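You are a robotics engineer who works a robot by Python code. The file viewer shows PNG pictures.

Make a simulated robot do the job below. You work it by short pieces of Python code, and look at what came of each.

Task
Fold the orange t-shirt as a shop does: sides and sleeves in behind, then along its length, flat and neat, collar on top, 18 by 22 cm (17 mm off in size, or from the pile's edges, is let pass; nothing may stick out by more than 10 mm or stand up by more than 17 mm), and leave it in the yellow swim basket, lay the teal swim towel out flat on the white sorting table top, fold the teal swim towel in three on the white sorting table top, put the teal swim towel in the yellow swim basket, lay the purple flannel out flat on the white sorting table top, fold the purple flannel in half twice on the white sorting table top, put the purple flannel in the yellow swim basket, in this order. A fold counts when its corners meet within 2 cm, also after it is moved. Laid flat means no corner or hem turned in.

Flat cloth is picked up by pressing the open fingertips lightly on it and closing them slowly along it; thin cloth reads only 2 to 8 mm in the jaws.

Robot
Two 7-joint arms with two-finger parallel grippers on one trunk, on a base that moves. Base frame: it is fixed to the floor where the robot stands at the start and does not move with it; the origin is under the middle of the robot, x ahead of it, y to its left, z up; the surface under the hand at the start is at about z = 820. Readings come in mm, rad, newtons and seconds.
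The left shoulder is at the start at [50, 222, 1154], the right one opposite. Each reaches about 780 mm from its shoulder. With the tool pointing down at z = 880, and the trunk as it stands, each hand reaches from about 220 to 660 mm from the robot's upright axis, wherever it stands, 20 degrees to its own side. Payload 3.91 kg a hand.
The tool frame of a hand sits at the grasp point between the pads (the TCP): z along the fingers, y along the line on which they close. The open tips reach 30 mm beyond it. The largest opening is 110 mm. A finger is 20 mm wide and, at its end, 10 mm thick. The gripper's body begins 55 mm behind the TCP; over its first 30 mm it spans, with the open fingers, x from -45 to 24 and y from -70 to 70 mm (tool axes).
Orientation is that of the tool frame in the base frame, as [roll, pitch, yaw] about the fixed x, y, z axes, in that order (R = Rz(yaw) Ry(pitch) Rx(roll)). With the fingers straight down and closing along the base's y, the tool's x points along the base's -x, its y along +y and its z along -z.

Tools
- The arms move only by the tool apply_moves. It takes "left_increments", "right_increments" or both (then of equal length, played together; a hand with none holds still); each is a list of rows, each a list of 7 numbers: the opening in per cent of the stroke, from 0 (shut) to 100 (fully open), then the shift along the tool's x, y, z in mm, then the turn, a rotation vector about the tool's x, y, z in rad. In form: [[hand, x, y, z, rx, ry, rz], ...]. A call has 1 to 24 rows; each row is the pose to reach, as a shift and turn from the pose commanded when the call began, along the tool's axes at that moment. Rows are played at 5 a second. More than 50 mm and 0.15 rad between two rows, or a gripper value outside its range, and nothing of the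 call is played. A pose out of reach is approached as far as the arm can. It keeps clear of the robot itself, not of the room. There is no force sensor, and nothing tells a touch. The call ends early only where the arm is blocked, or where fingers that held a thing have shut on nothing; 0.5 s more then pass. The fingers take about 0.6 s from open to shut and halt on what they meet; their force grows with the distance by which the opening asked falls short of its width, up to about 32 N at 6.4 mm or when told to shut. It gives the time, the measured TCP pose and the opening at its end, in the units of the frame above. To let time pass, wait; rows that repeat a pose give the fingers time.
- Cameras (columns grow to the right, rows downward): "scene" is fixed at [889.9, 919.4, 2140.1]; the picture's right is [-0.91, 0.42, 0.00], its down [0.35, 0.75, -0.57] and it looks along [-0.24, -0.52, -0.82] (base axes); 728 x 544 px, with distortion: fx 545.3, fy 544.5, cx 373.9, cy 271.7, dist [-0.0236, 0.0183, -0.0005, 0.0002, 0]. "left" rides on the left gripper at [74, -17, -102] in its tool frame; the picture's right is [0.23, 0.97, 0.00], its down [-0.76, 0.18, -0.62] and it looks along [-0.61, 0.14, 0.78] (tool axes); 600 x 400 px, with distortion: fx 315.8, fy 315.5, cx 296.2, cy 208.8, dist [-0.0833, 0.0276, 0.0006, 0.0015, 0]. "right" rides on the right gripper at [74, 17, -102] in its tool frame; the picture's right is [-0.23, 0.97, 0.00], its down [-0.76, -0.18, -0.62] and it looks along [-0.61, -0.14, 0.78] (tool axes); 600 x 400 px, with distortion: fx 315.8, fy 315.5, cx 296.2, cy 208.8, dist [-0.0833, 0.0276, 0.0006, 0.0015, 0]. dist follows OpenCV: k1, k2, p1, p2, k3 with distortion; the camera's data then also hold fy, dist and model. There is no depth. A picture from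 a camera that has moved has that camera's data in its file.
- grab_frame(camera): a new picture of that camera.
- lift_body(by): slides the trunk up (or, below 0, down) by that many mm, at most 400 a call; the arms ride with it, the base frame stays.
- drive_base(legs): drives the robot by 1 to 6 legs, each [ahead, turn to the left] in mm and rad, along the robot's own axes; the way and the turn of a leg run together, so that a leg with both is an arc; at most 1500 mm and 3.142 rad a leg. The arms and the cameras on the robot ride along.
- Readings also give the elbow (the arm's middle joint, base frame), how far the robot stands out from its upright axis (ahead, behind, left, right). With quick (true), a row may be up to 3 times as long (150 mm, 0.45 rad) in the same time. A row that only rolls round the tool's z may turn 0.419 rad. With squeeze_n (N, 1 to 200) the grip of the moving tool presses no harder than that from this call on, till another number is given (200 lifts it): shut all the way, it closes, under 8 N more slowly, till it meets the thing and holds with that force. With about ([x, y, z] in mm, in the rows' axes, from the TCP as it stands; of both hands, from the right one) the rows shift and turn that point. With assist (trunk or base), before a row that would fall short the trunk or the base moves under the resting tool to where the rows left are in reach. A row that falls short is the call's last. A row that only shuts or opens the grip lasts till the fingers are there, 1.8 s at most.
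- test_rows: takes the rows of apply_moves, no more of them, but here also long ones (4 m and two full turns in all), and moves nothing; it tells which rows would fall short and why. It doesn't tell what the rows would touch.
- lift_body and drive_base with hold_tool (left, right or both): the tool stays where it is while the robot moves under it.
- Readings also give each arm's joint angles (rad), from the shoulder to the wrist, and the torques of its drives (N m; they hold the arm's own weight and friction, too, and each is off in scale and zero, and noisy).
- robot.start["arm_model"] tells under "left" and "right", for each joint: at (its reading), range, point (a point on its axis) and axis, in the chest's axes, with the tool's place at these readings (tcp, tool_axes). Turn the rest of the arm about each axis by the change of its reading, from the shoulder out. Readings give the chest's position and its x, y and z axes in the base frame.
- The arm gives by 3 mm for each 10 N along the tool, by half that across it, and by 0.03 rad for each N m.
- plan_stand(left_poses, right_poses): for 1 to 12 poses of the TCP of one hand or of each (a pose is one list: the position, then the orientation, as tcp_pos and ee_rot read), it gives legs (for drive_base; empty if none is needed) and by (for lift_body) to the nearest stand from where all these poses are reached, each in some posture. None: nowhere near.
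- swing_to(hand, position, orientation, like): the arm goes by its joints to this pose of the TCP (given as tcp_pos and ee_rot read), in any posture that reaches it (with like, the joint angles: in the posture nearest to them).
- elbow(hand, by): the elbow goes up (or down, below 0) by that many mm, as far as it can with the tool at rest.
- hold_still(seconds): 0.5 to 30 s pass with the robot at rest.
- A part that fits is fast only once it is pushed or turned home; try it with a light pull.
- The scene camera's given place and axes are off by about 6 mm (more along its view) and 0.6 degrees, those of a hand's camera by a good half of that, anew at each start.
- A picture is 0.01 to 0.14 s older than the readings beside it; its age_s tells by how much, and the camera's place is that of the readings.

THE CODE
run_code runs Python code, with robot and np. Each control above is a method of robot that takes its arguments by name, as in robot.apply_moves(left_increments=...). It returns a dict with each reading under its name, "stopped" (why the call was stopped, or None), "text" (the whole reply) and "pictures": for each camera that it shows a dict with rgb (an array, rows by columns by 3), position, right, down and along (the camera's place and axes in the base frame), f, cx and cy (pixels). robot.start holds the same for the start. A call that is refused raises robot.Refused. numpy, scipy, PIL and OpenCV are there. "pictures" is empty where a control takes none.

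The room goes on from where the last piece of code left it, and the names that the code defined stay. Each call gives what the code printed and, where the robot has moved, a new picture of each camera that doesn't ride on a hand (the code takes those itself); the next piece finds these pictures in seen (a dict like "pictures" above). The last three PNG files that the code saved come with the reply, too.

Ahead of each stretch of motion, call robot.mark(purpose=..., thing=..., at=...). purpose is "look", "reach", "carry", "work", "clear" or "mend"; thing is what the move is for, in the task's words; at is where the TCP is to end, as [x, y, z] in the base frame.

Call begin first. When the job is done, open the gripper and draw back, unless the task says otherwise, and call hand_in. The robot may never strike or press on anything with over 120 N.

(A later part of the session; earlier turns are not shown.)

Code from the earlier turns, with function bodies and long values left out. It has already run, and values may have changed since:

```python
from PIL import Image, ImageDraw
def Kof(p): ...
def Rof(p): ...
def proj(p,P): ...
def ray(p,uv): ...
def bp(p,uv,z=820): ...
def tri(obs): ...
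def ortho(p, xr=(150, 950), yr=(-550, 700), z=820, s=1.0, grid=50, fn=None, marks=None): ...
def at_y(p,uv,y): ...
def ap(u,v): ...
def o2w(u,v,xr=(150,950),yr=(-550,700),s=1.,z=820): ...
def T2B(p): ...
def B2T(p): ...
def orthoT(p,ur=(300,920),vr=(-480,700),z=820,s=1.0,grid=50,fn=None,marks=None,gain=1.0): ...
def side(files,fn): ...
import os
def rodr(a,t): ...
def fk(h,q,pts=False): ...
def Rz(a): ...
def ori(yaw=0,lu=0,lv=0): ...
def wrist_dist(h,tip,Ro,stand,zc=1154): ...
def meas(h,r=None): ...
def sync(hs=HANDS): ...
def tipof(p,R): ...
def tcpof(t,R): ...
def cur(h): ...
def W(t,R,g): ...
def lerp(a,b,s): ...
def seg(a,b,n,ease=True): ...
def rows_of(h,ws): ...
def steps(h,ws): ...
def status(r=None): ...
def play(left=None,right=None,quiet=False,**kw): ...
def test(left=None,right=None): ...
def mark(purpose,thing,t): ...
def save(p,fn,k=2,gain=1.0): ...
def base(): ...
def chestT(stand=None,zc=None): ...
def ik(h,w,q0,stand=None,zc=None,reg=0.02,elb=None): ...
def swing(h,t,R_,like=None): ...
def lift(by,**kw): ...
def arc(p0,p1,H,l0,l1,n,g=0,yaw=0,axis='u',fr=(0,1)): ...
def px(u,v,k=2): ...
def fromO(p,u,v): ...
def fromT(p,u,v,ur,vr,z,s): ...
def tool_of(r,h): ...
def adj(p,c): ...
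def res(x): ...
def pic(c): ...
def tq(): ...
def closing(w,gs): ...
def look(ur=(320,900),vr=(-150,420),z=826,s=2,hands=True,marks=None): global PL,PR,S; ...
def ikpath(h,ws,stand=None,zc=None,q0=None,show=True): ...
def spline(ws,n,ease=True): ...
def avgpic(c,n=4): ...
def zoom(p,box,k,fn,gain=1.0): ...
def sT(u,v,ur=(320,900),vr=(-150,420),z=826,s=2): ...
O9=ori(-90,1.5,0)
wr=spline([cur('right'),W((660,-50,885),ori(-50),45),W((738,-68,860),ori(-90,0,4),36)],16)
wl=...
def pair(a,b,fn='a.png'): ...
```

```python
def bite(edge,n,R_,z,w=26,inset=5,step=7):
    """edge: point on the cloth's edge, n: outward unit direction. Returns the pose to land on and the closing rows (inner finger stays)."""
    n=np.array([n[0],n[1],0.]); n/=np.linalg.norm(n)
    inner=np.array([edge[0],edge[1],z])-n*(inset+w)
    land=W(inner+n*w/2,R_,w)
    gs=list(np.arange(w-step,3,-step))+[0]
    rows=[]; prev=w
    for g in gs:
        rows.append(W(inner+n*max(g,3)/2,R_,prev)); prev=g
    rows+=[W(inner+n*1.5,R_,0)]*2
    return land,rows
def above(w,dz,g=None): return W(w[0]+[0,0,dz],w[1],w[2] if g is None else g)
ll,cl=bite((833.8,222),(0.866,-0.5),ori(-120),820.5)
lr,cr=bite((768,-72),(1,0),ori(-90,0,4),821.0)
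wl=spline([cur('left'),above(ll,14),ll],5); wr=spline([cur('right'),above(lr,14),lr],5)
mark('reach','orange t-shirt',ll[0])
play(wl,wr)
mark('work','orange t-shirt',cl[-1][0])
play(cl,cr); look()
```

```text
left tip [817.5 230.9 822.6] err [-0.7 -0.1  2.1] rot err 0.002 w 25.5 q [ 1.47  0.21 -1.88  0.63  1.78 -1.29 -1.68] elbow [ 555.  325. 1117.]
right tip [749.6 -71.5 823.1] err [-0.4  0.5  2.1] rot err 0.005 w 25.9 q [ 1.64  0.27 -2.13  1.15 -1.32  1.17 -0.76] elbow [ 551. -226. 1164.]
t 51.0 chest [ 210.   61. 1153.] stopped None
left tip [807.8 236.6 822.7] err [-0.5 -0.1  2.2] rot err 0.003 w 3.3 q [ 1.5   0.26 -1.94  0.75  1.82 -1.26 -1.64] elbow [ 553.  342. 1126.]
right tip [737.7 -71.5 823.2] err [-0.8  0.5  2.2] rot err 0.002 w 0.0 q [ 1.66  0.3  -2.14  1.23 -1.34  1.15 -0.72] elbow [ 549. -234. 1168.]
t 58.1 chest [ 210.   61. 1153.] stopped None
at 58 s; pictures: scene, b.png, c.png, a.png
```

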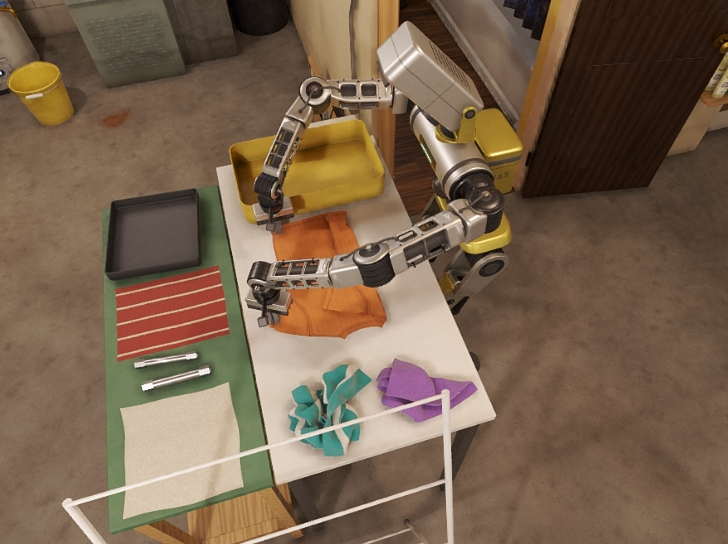

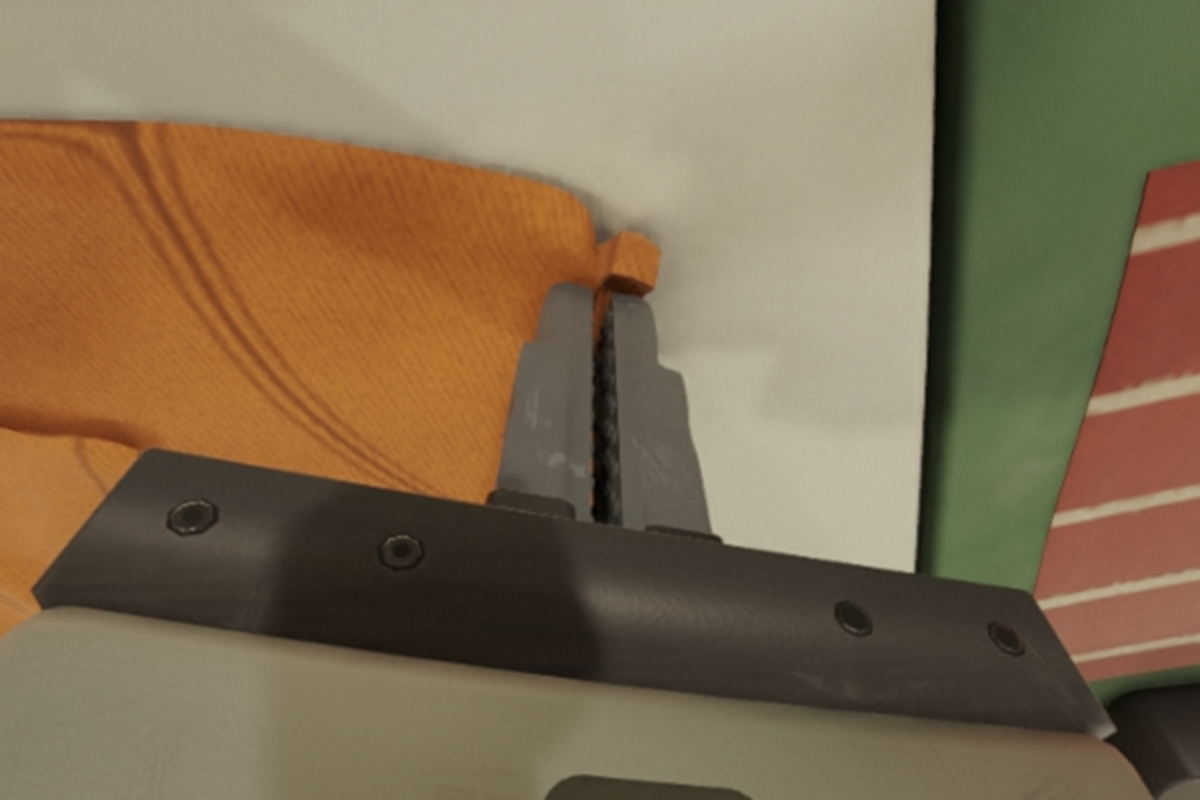

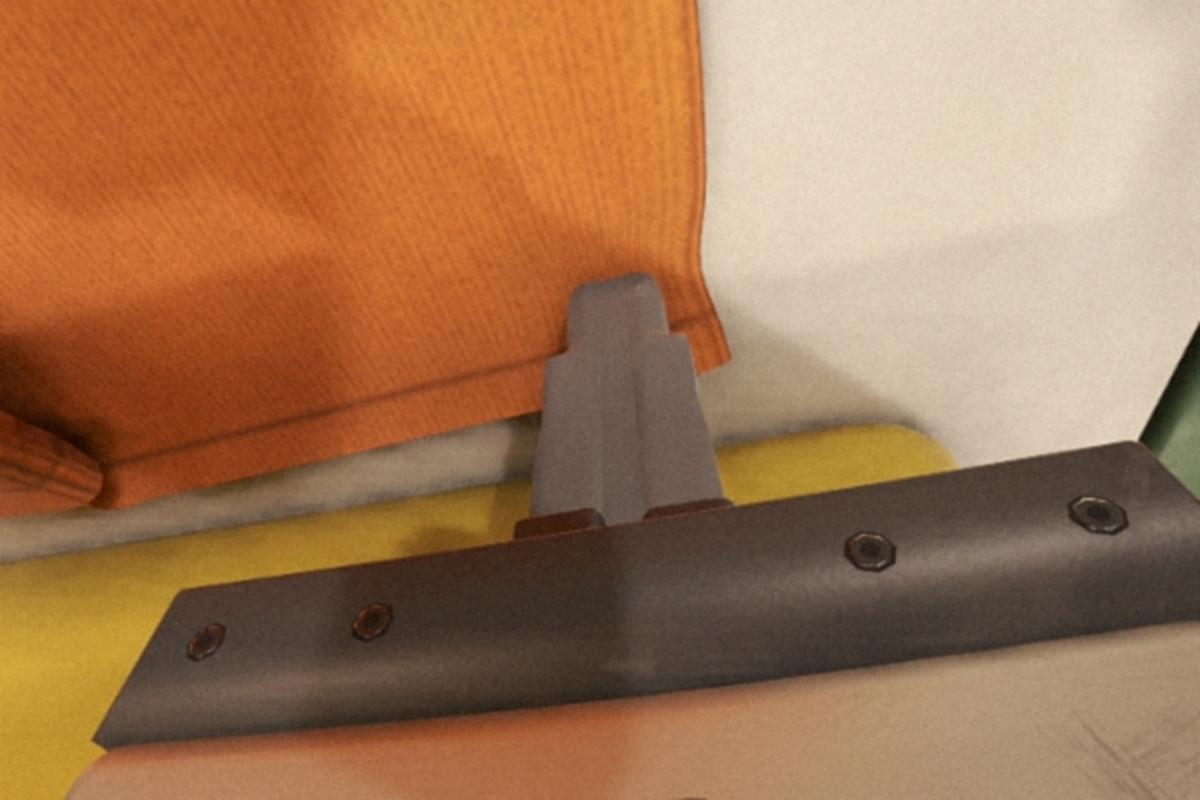

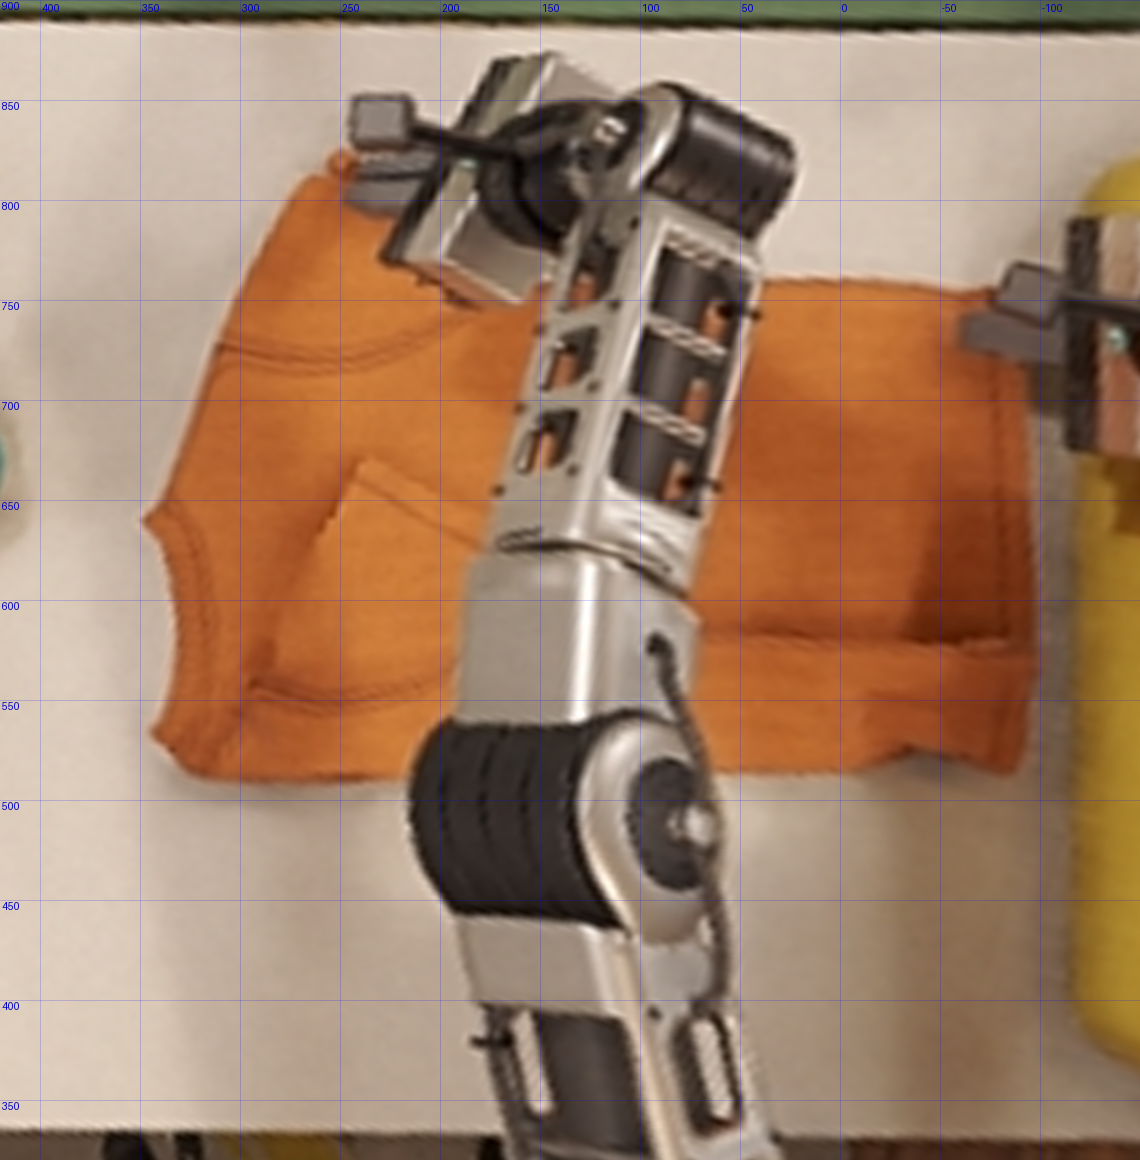

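```python
def bite(edge,n,R_,z,w=38,inset=6,step=7):
    n=np.array([n[0],n[1],0.]); n/=np.linalg.norm(n)
    inner=np.array([edge[0],edge[1],z])-n*(inset+w)
    land=W(inner+n*w/2,R_,w)
    gs=list(np.arange(w-step,5,-step))+[0]
    rows=[]; prev=w
    for g in gs:
        rows.append(W(inner+n*max(g,3)/2,R_,prev)); prev=g
    rows+=[W(inner+n*1.0,R_,0),W(inner+n*1.0+[0,0,0.5],R_,0)]
    return land,rows
c=cur('right')
mark('mend','orange t-shirt',(738,-72,823))
play(right=[above(c,8,0),above(c,14,20),W((736,-72,838),ori(-90,0,3),39)])
PR=pic('right'); orthoT(PR,ur=(660,800),vr=(-130,0),z=823,s=5,grid=20,fn='a.png');
```

```text
left tip [807.9 236.6 822.7] err [-0.4 -0.2  2.2] rot err 0.003 w 3.3 q [ 1.5   0.26 -1.94  0.75  1.82 -1.26 -1.64] elbow [ 553.  342. 1126.]
right tip [735.  -72.3 838.6] err [-1.  -0.3  0.6] rot err 0.002 w 38.5 q [ 1.69  0.33 -2.12  1.27 -1.32  1.16 -0.72] elbow [ 546. -243. 1177.]
t 59.3 chest [ 210.   61. 1153.] stopped None
at 59 s; pictures: scene, a.png
```

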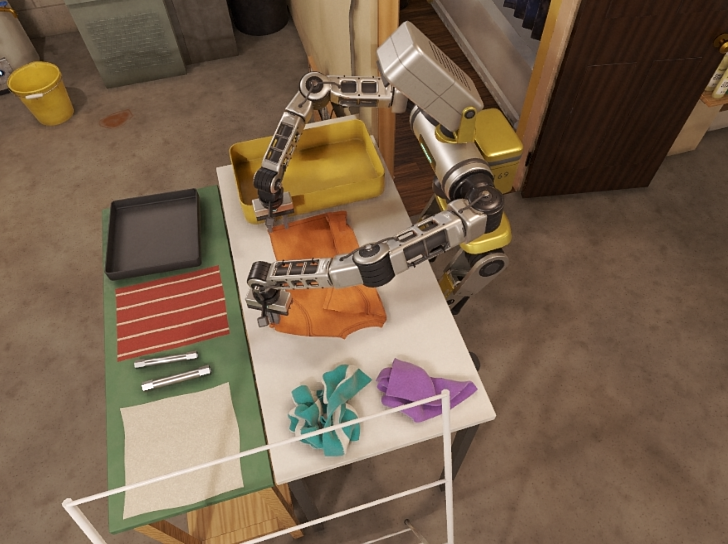

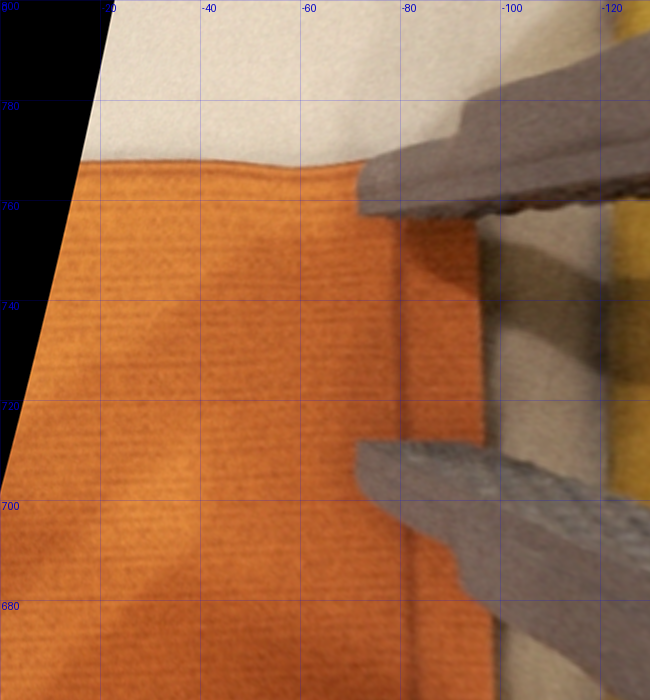

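```python
lr,cr=bite((768,-72),(1,0),ori(-90,0,3),820.8,w=38,inset=7,step=6.5)
play(right=[above(lr,8),lr],quiet=True)
play(right=cr); look()
```

```text
left tip [807.8 236.6 822.7] err [-0.5 -0.2  2.2] rot err 0.003 w 3.3 q [ 1.5   0.26 -1.94  0.75  1.82 -1.26 -1.64] elbow [ 553.  342. 1126.]
right tip [723.6 -71.5 823.1] err [-0.4  0.5  1.8] rot err 0.005 w 3.3 q [ 1.67  0.35 -2.13  1.32 -1.36  1.13 -0.67] elbow [ 545. -247. 1172.]
t 62.7 chest [ 210.   61. 1153.] stopped None
at 63 s; pictures: scene, b.png, c.png, a.png
```

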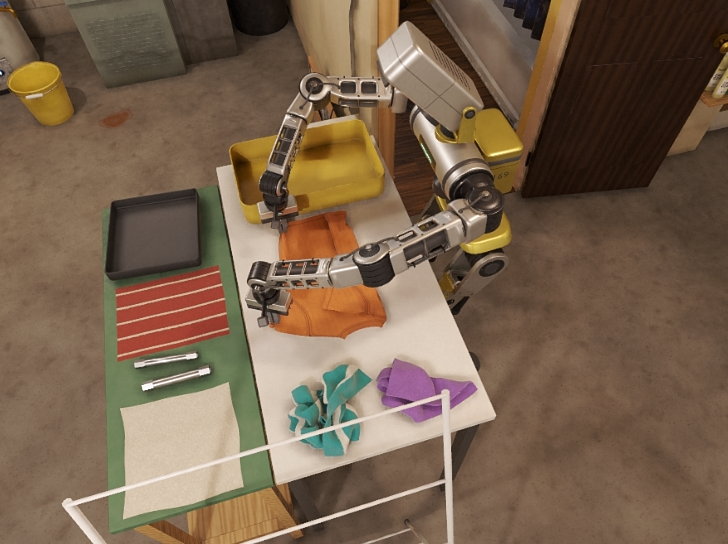

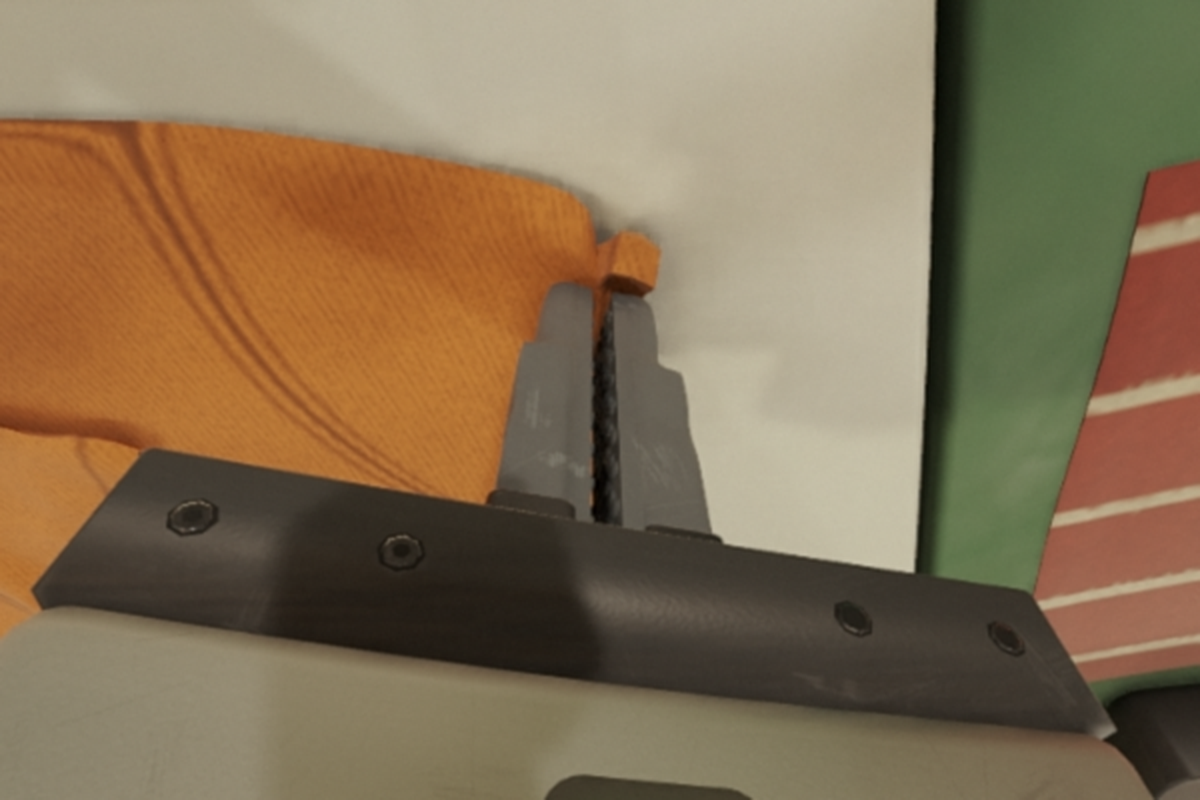

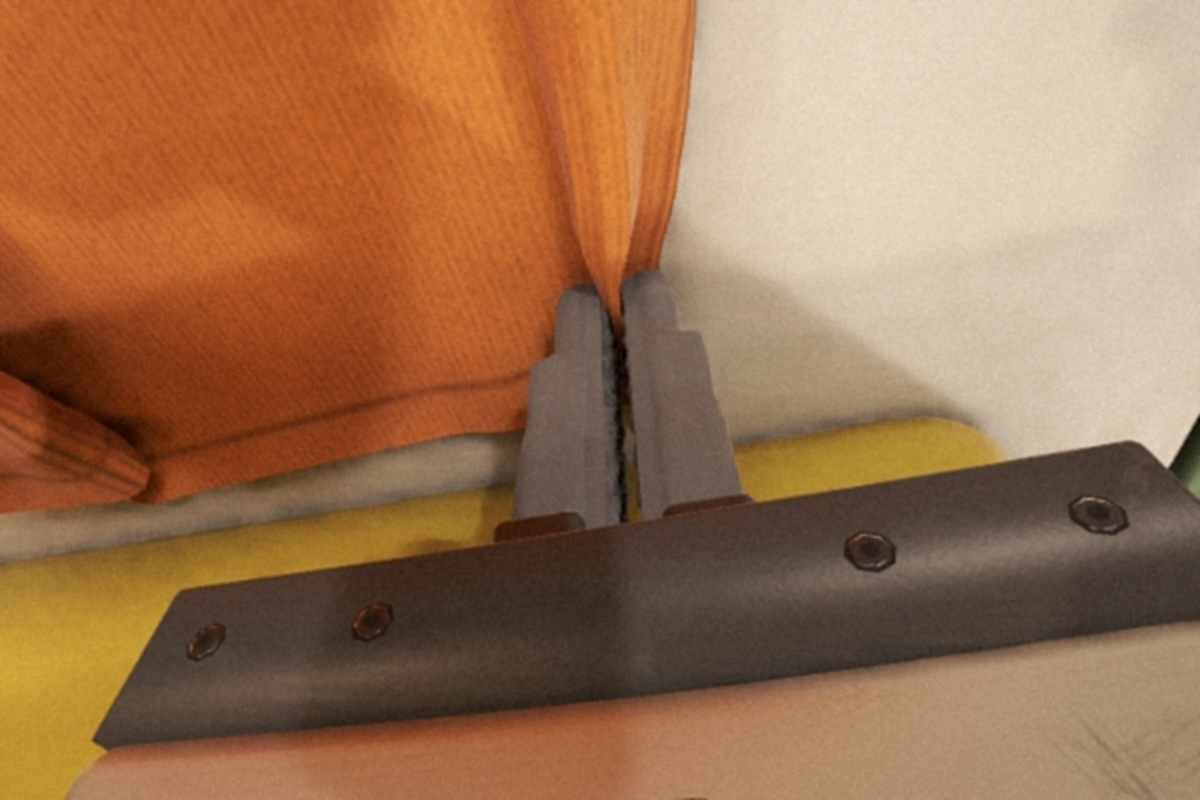

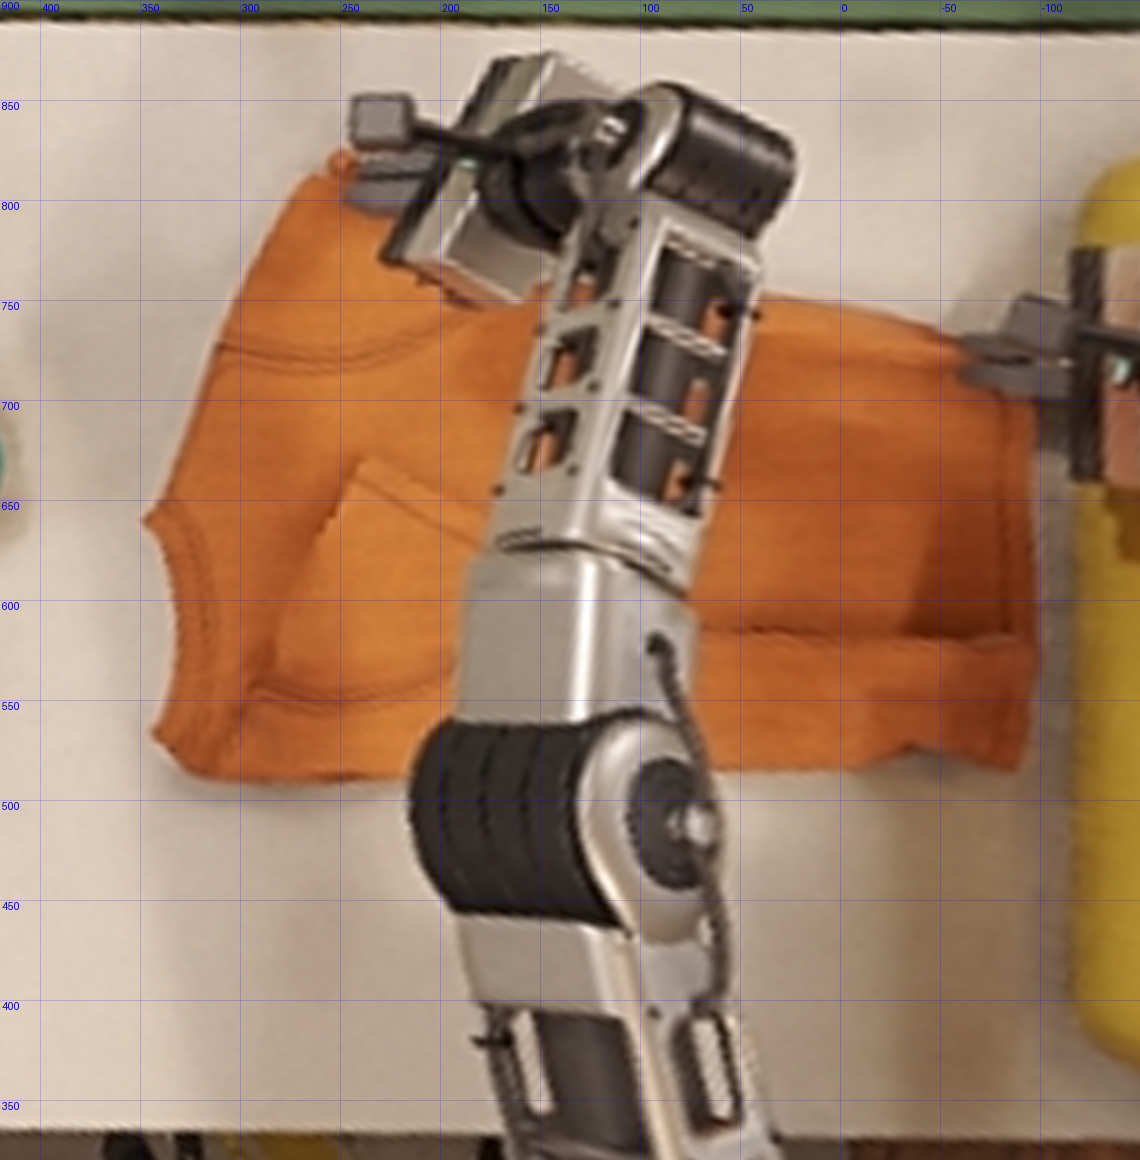

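```python
wl=spline([cur('left'),W((765,237,888),ori(-108,-2,-8),0),W((695,238,926),ori(-90,-10,-16),0),W((640,238,897),ori(-75,-24,-18),0),W((592,237,852),ori(-64,-35,-18),0)],17)
wr=spline([cur('right'),W((716,-72,838),ori(-90,-4,4),0),W((702,-72,848),ori(-90,-16,6),0),W((688,-72,847),ori(-90,-30,8),0),W((678,-72,841),ori(-90,-41,9),0)],17)
print(steps('left',wl),steps('right',wr)); r=test(wl,wr)
if 'every row' in r['text']:
    mark('work','orange t-shirt',wl[-1][0]); play(wl,wr); look()
```

```text
(np.float64(22.61401849936804), 0.11038748627822341) (np.float64(5.88661525222139), 0.059291874696810076)
every row is in reach
left tip [590.9 237.1 852.1] err [-1.1  0.1  0.1] rot err 0.004 w 3.0 q [ 1.7   0.49 -2.28  2.33  0.73 -1.57  0.92] elbow [ 531.  410. 1176.]
right tip [677.  -72.2 841.6] err [-1.  -0.2  0.6] rot err 0.002 w 3.3 q [ 1.68  0.44 -2.26  2.07 -2.53  1.31  0.41] elbow [ 535. -276. 1173.]
t 66.7 chest [ 211.   61. 1154.] stopped None
at 67 s; pictures: scene, b.png, c.png, a.png
```

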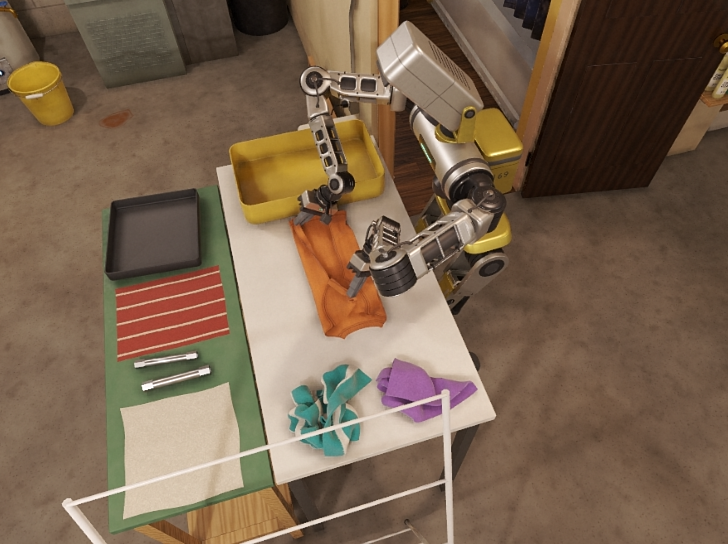

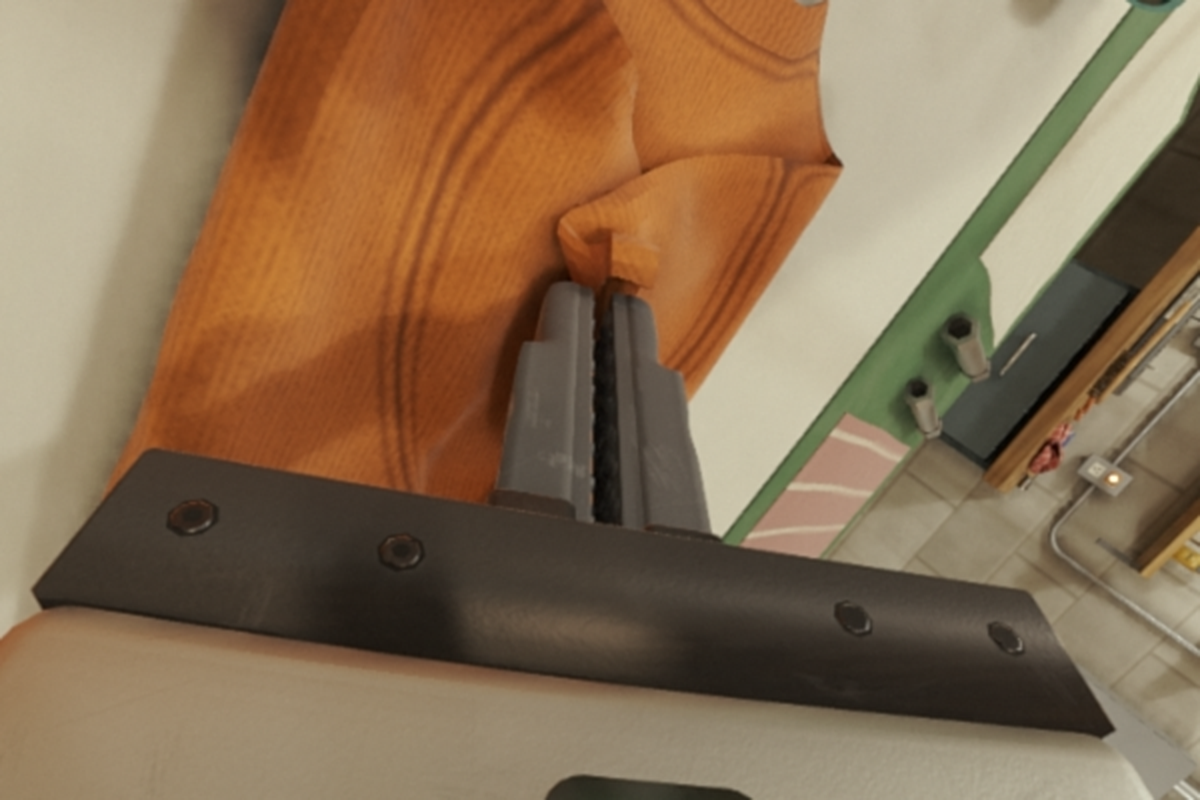

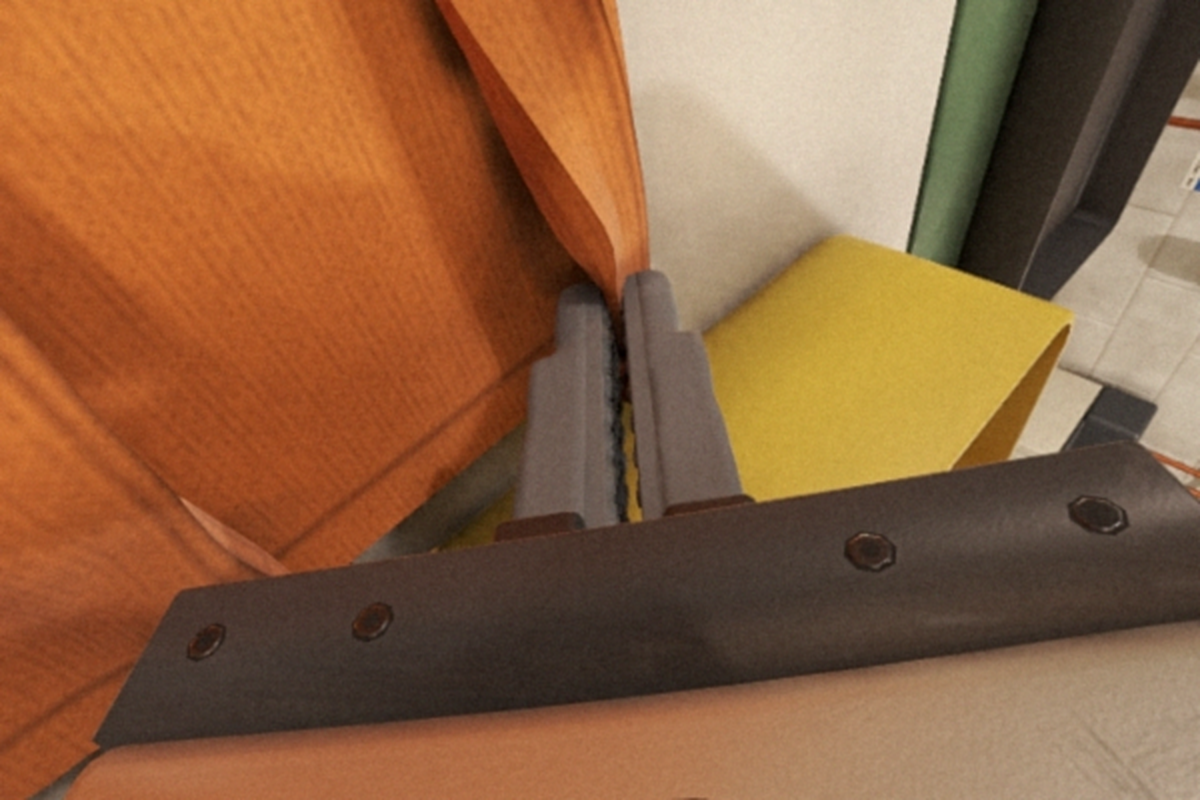

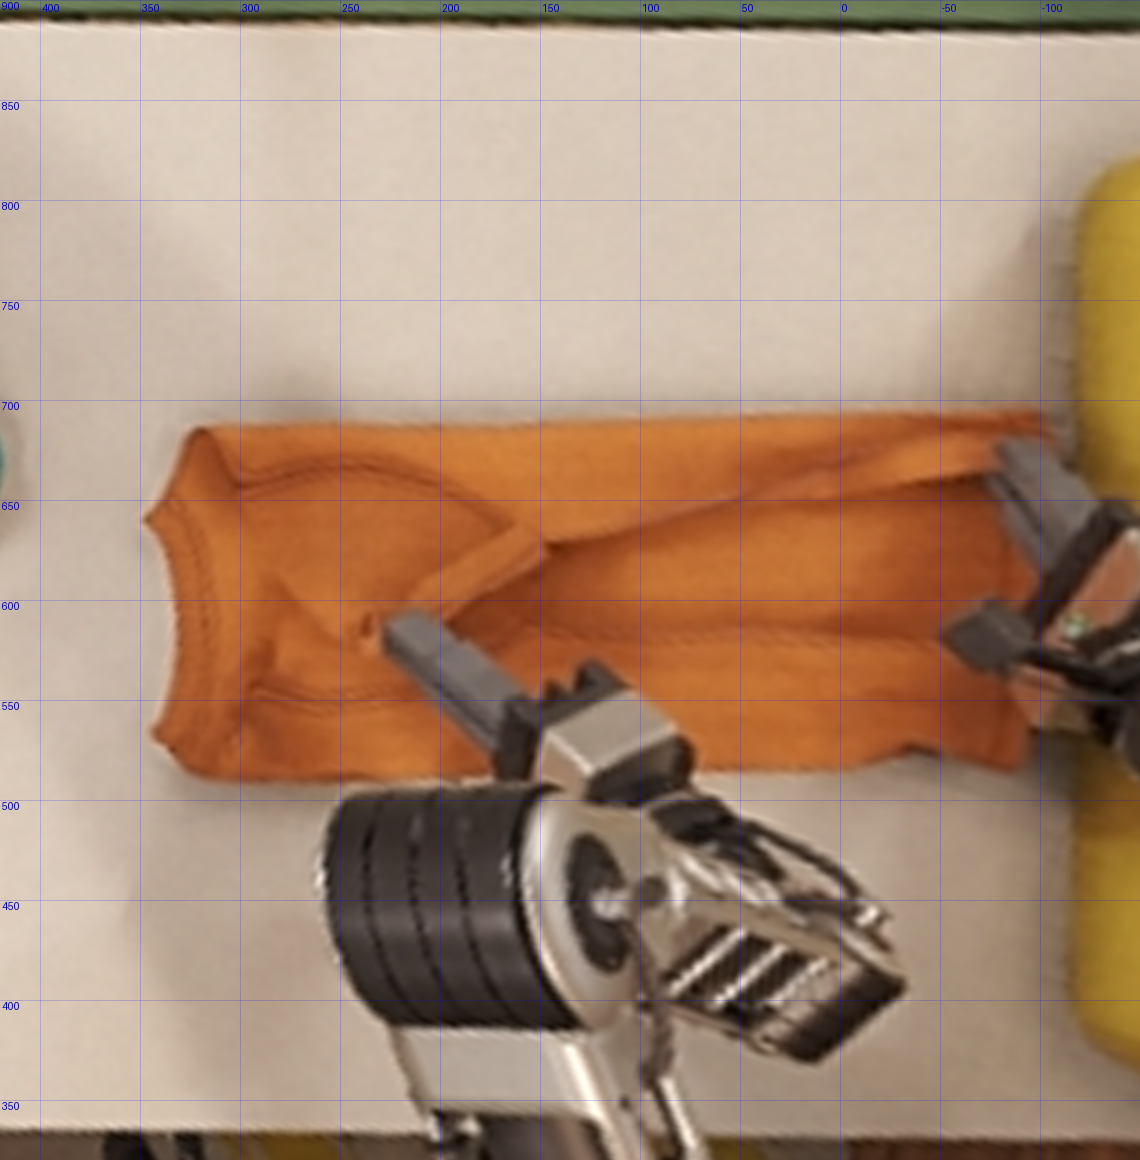

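```python
def release(w,out,g=24,ydir=1):
    """open with the lower finger at rest, then slide out horizontally along out and up"""
    t,R_,_=w; y=R_[:,1]*(1 if R_[2,1]>0 else -1); out=np.array([out[0],out[1],0.]); out/=np.linalg.norm(out)
    t2=t+y*(g-3)/2
    return [W(t+y*(g-3)/4,R_,0),W(t2,R_,g/2),W(t2+out*6,R_,g),W(t2+out*18,R_,g),W(t2+out*32+[0,0,2],R_,g),W(t2+out*44+[0,0,10],R_,g),W(t2+out*50+[0,0,26],R_,g)]
el=W((582,237,843),ori(-64,-36,-18),0); er=W((673,-72,837),ori(-90,-42,9),0)
wl=seg(cur('left'),el,2)+release(el,(-0.9,-0.4)); wr=seg(cur('right'),er,2)+release(er,(-1,0.03))
r=test(wl,wr)
if 'every row' in r['text']:
    mark('clear','orange t-shirt',wl[-1][0]); play(wl,wr); look()
```

```text
every row is in reach
left tip [542.9 219.6 876. ] err [-0.6 -0.6  0.2] rot err 0.003 w 24.1 q [ 1.67  0.4  -2.2   2.48  0.8  -1.77  1.07] elbow [ 542.  383. 1169.]
right tip [630.  -70.  869.8] err [-0.9 -0.  -0.2] rot err 0.003 w 24.1 q [ 1.72  0.46 -2.22  2.28 -2.52  1.48  0.49] elbow [ 532. -280. 1181.]
t 69.3 chest [ 211.   61. 1153.] stopped None
at 69 s; pictures: scene, b.png, c.png, a.png
```

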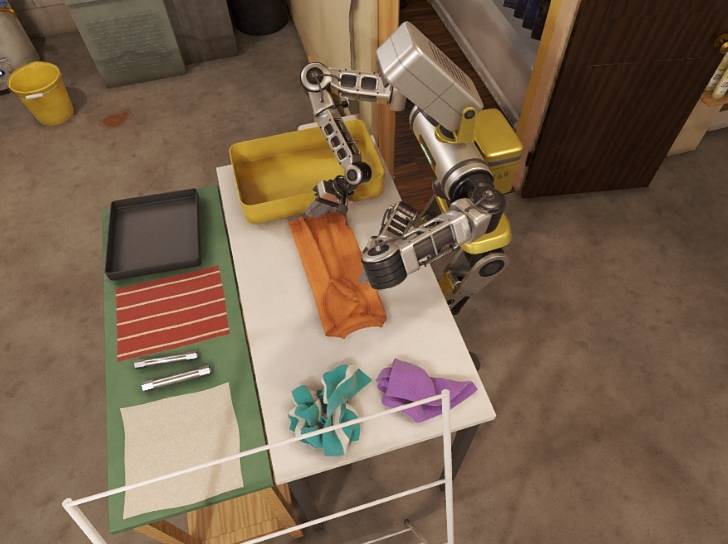

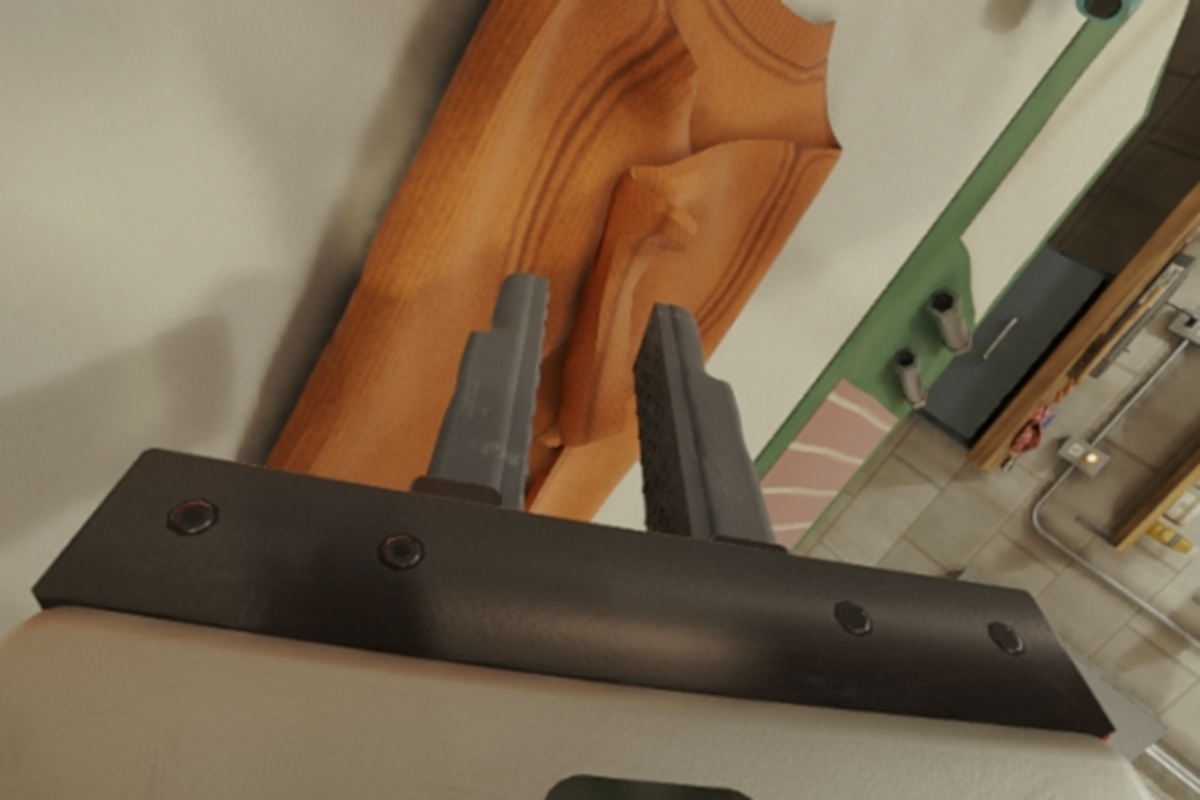

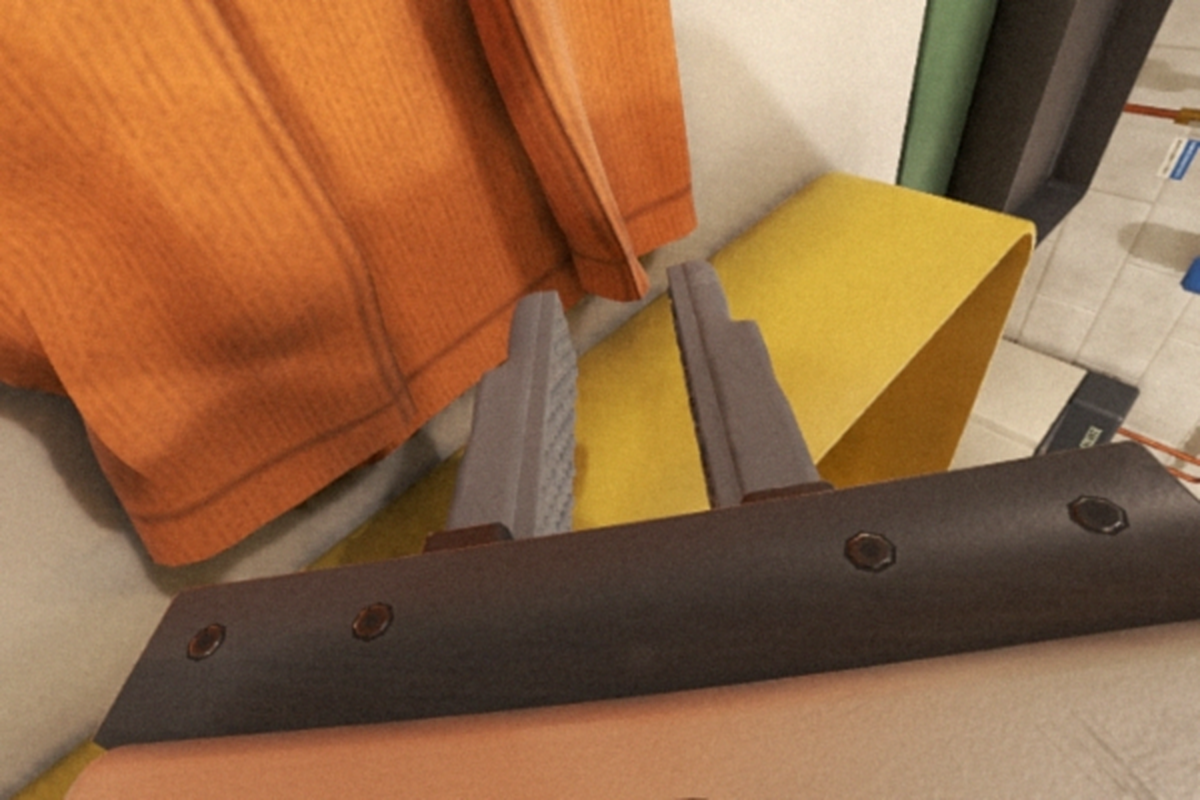

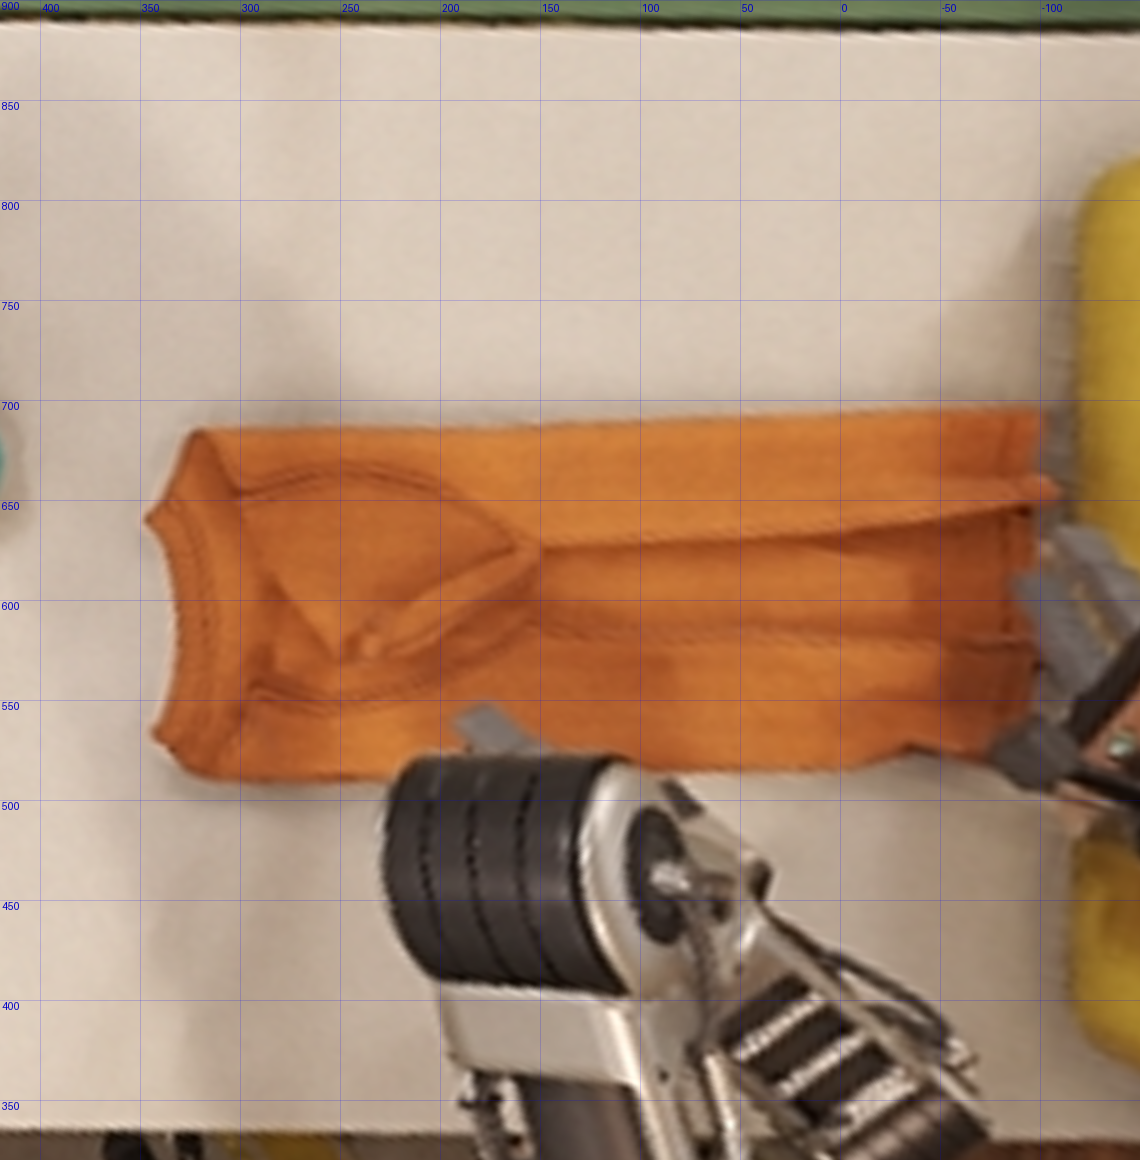

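```python
def spread(p,d,R_,z,w0,w1,n=6):
    """rear finger's inner face stays at p while the jaws open along d"""
    d3=np.array([d[0],d[1],0.]); d3/=np.linalg.norm(d3)
    y=R_[:,1]*np.sign(R_[:,1]@d3); p=np.array([p[0],p[1],z],float)
    gs=np.linspace(w0,w1,n+1)
    land=W(p+y*w0/2,R_,w0)
    rows=[W(p+y*gs[min(i+1,n)]/2,R_,gs[i]) for i in range(n+1)]
    return land,rows
ll,sl=spread((628,222),(-0.87,-0.47),ori(-62,4.4,2.4),826.5,4,76)
lr,sr=spread((677,-68),(-1,0),ori(-90,4,3),824,4,62)
wl=spline([cur('left'),W((590,222,882),ori(-63,-15,-8),12),above(ll,28),ll],10)+sl+[above(sl[-1],8),above(sl[-1],26),above(sl[-1],44)]
wr=spline([cur('right'),W((655,-69,880),ori(-90,-18,6),12),above(lr,28),lr],10)+sr+[above(sr[-1],8),above(sr[-1],26),above(sr[-1],44)]
print(steps('left',wl),steps('right',wr)); r=test(wl,wr)
if 'every row' in r['text']:
    mark('work','orange t-shirt',sl[-1][0]); play(wl,wr); look()
```

```text
(np.float64(21.09588990675411), 0.10961957387335554) (np.float64(19.130702908101966), 0.11387603264860917)
every row is in reach
left tip [593.7 204.3 874. ] err [-0.9  0.   0.2] rot err 0.003 w 75.8 q [ 1.71  0.72 -1.95  1.95  1.66 -1.26  0.11] elbow [ 498.  464. 1179.]
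right tip [644.8 -68.2 871. ] err [-1.3 -0.2  0.9] rot err 0.006 w 62.5 q [ 1.73  0.52 -1.99  1.69 -1.42  1.29 -0.46] elbow [ 525. -293. 1188.]
t 73.6 chest [ 211.   61. 1154.] stopped None
at 74 s; pictures: scene, b.png, c.png, a.png
```

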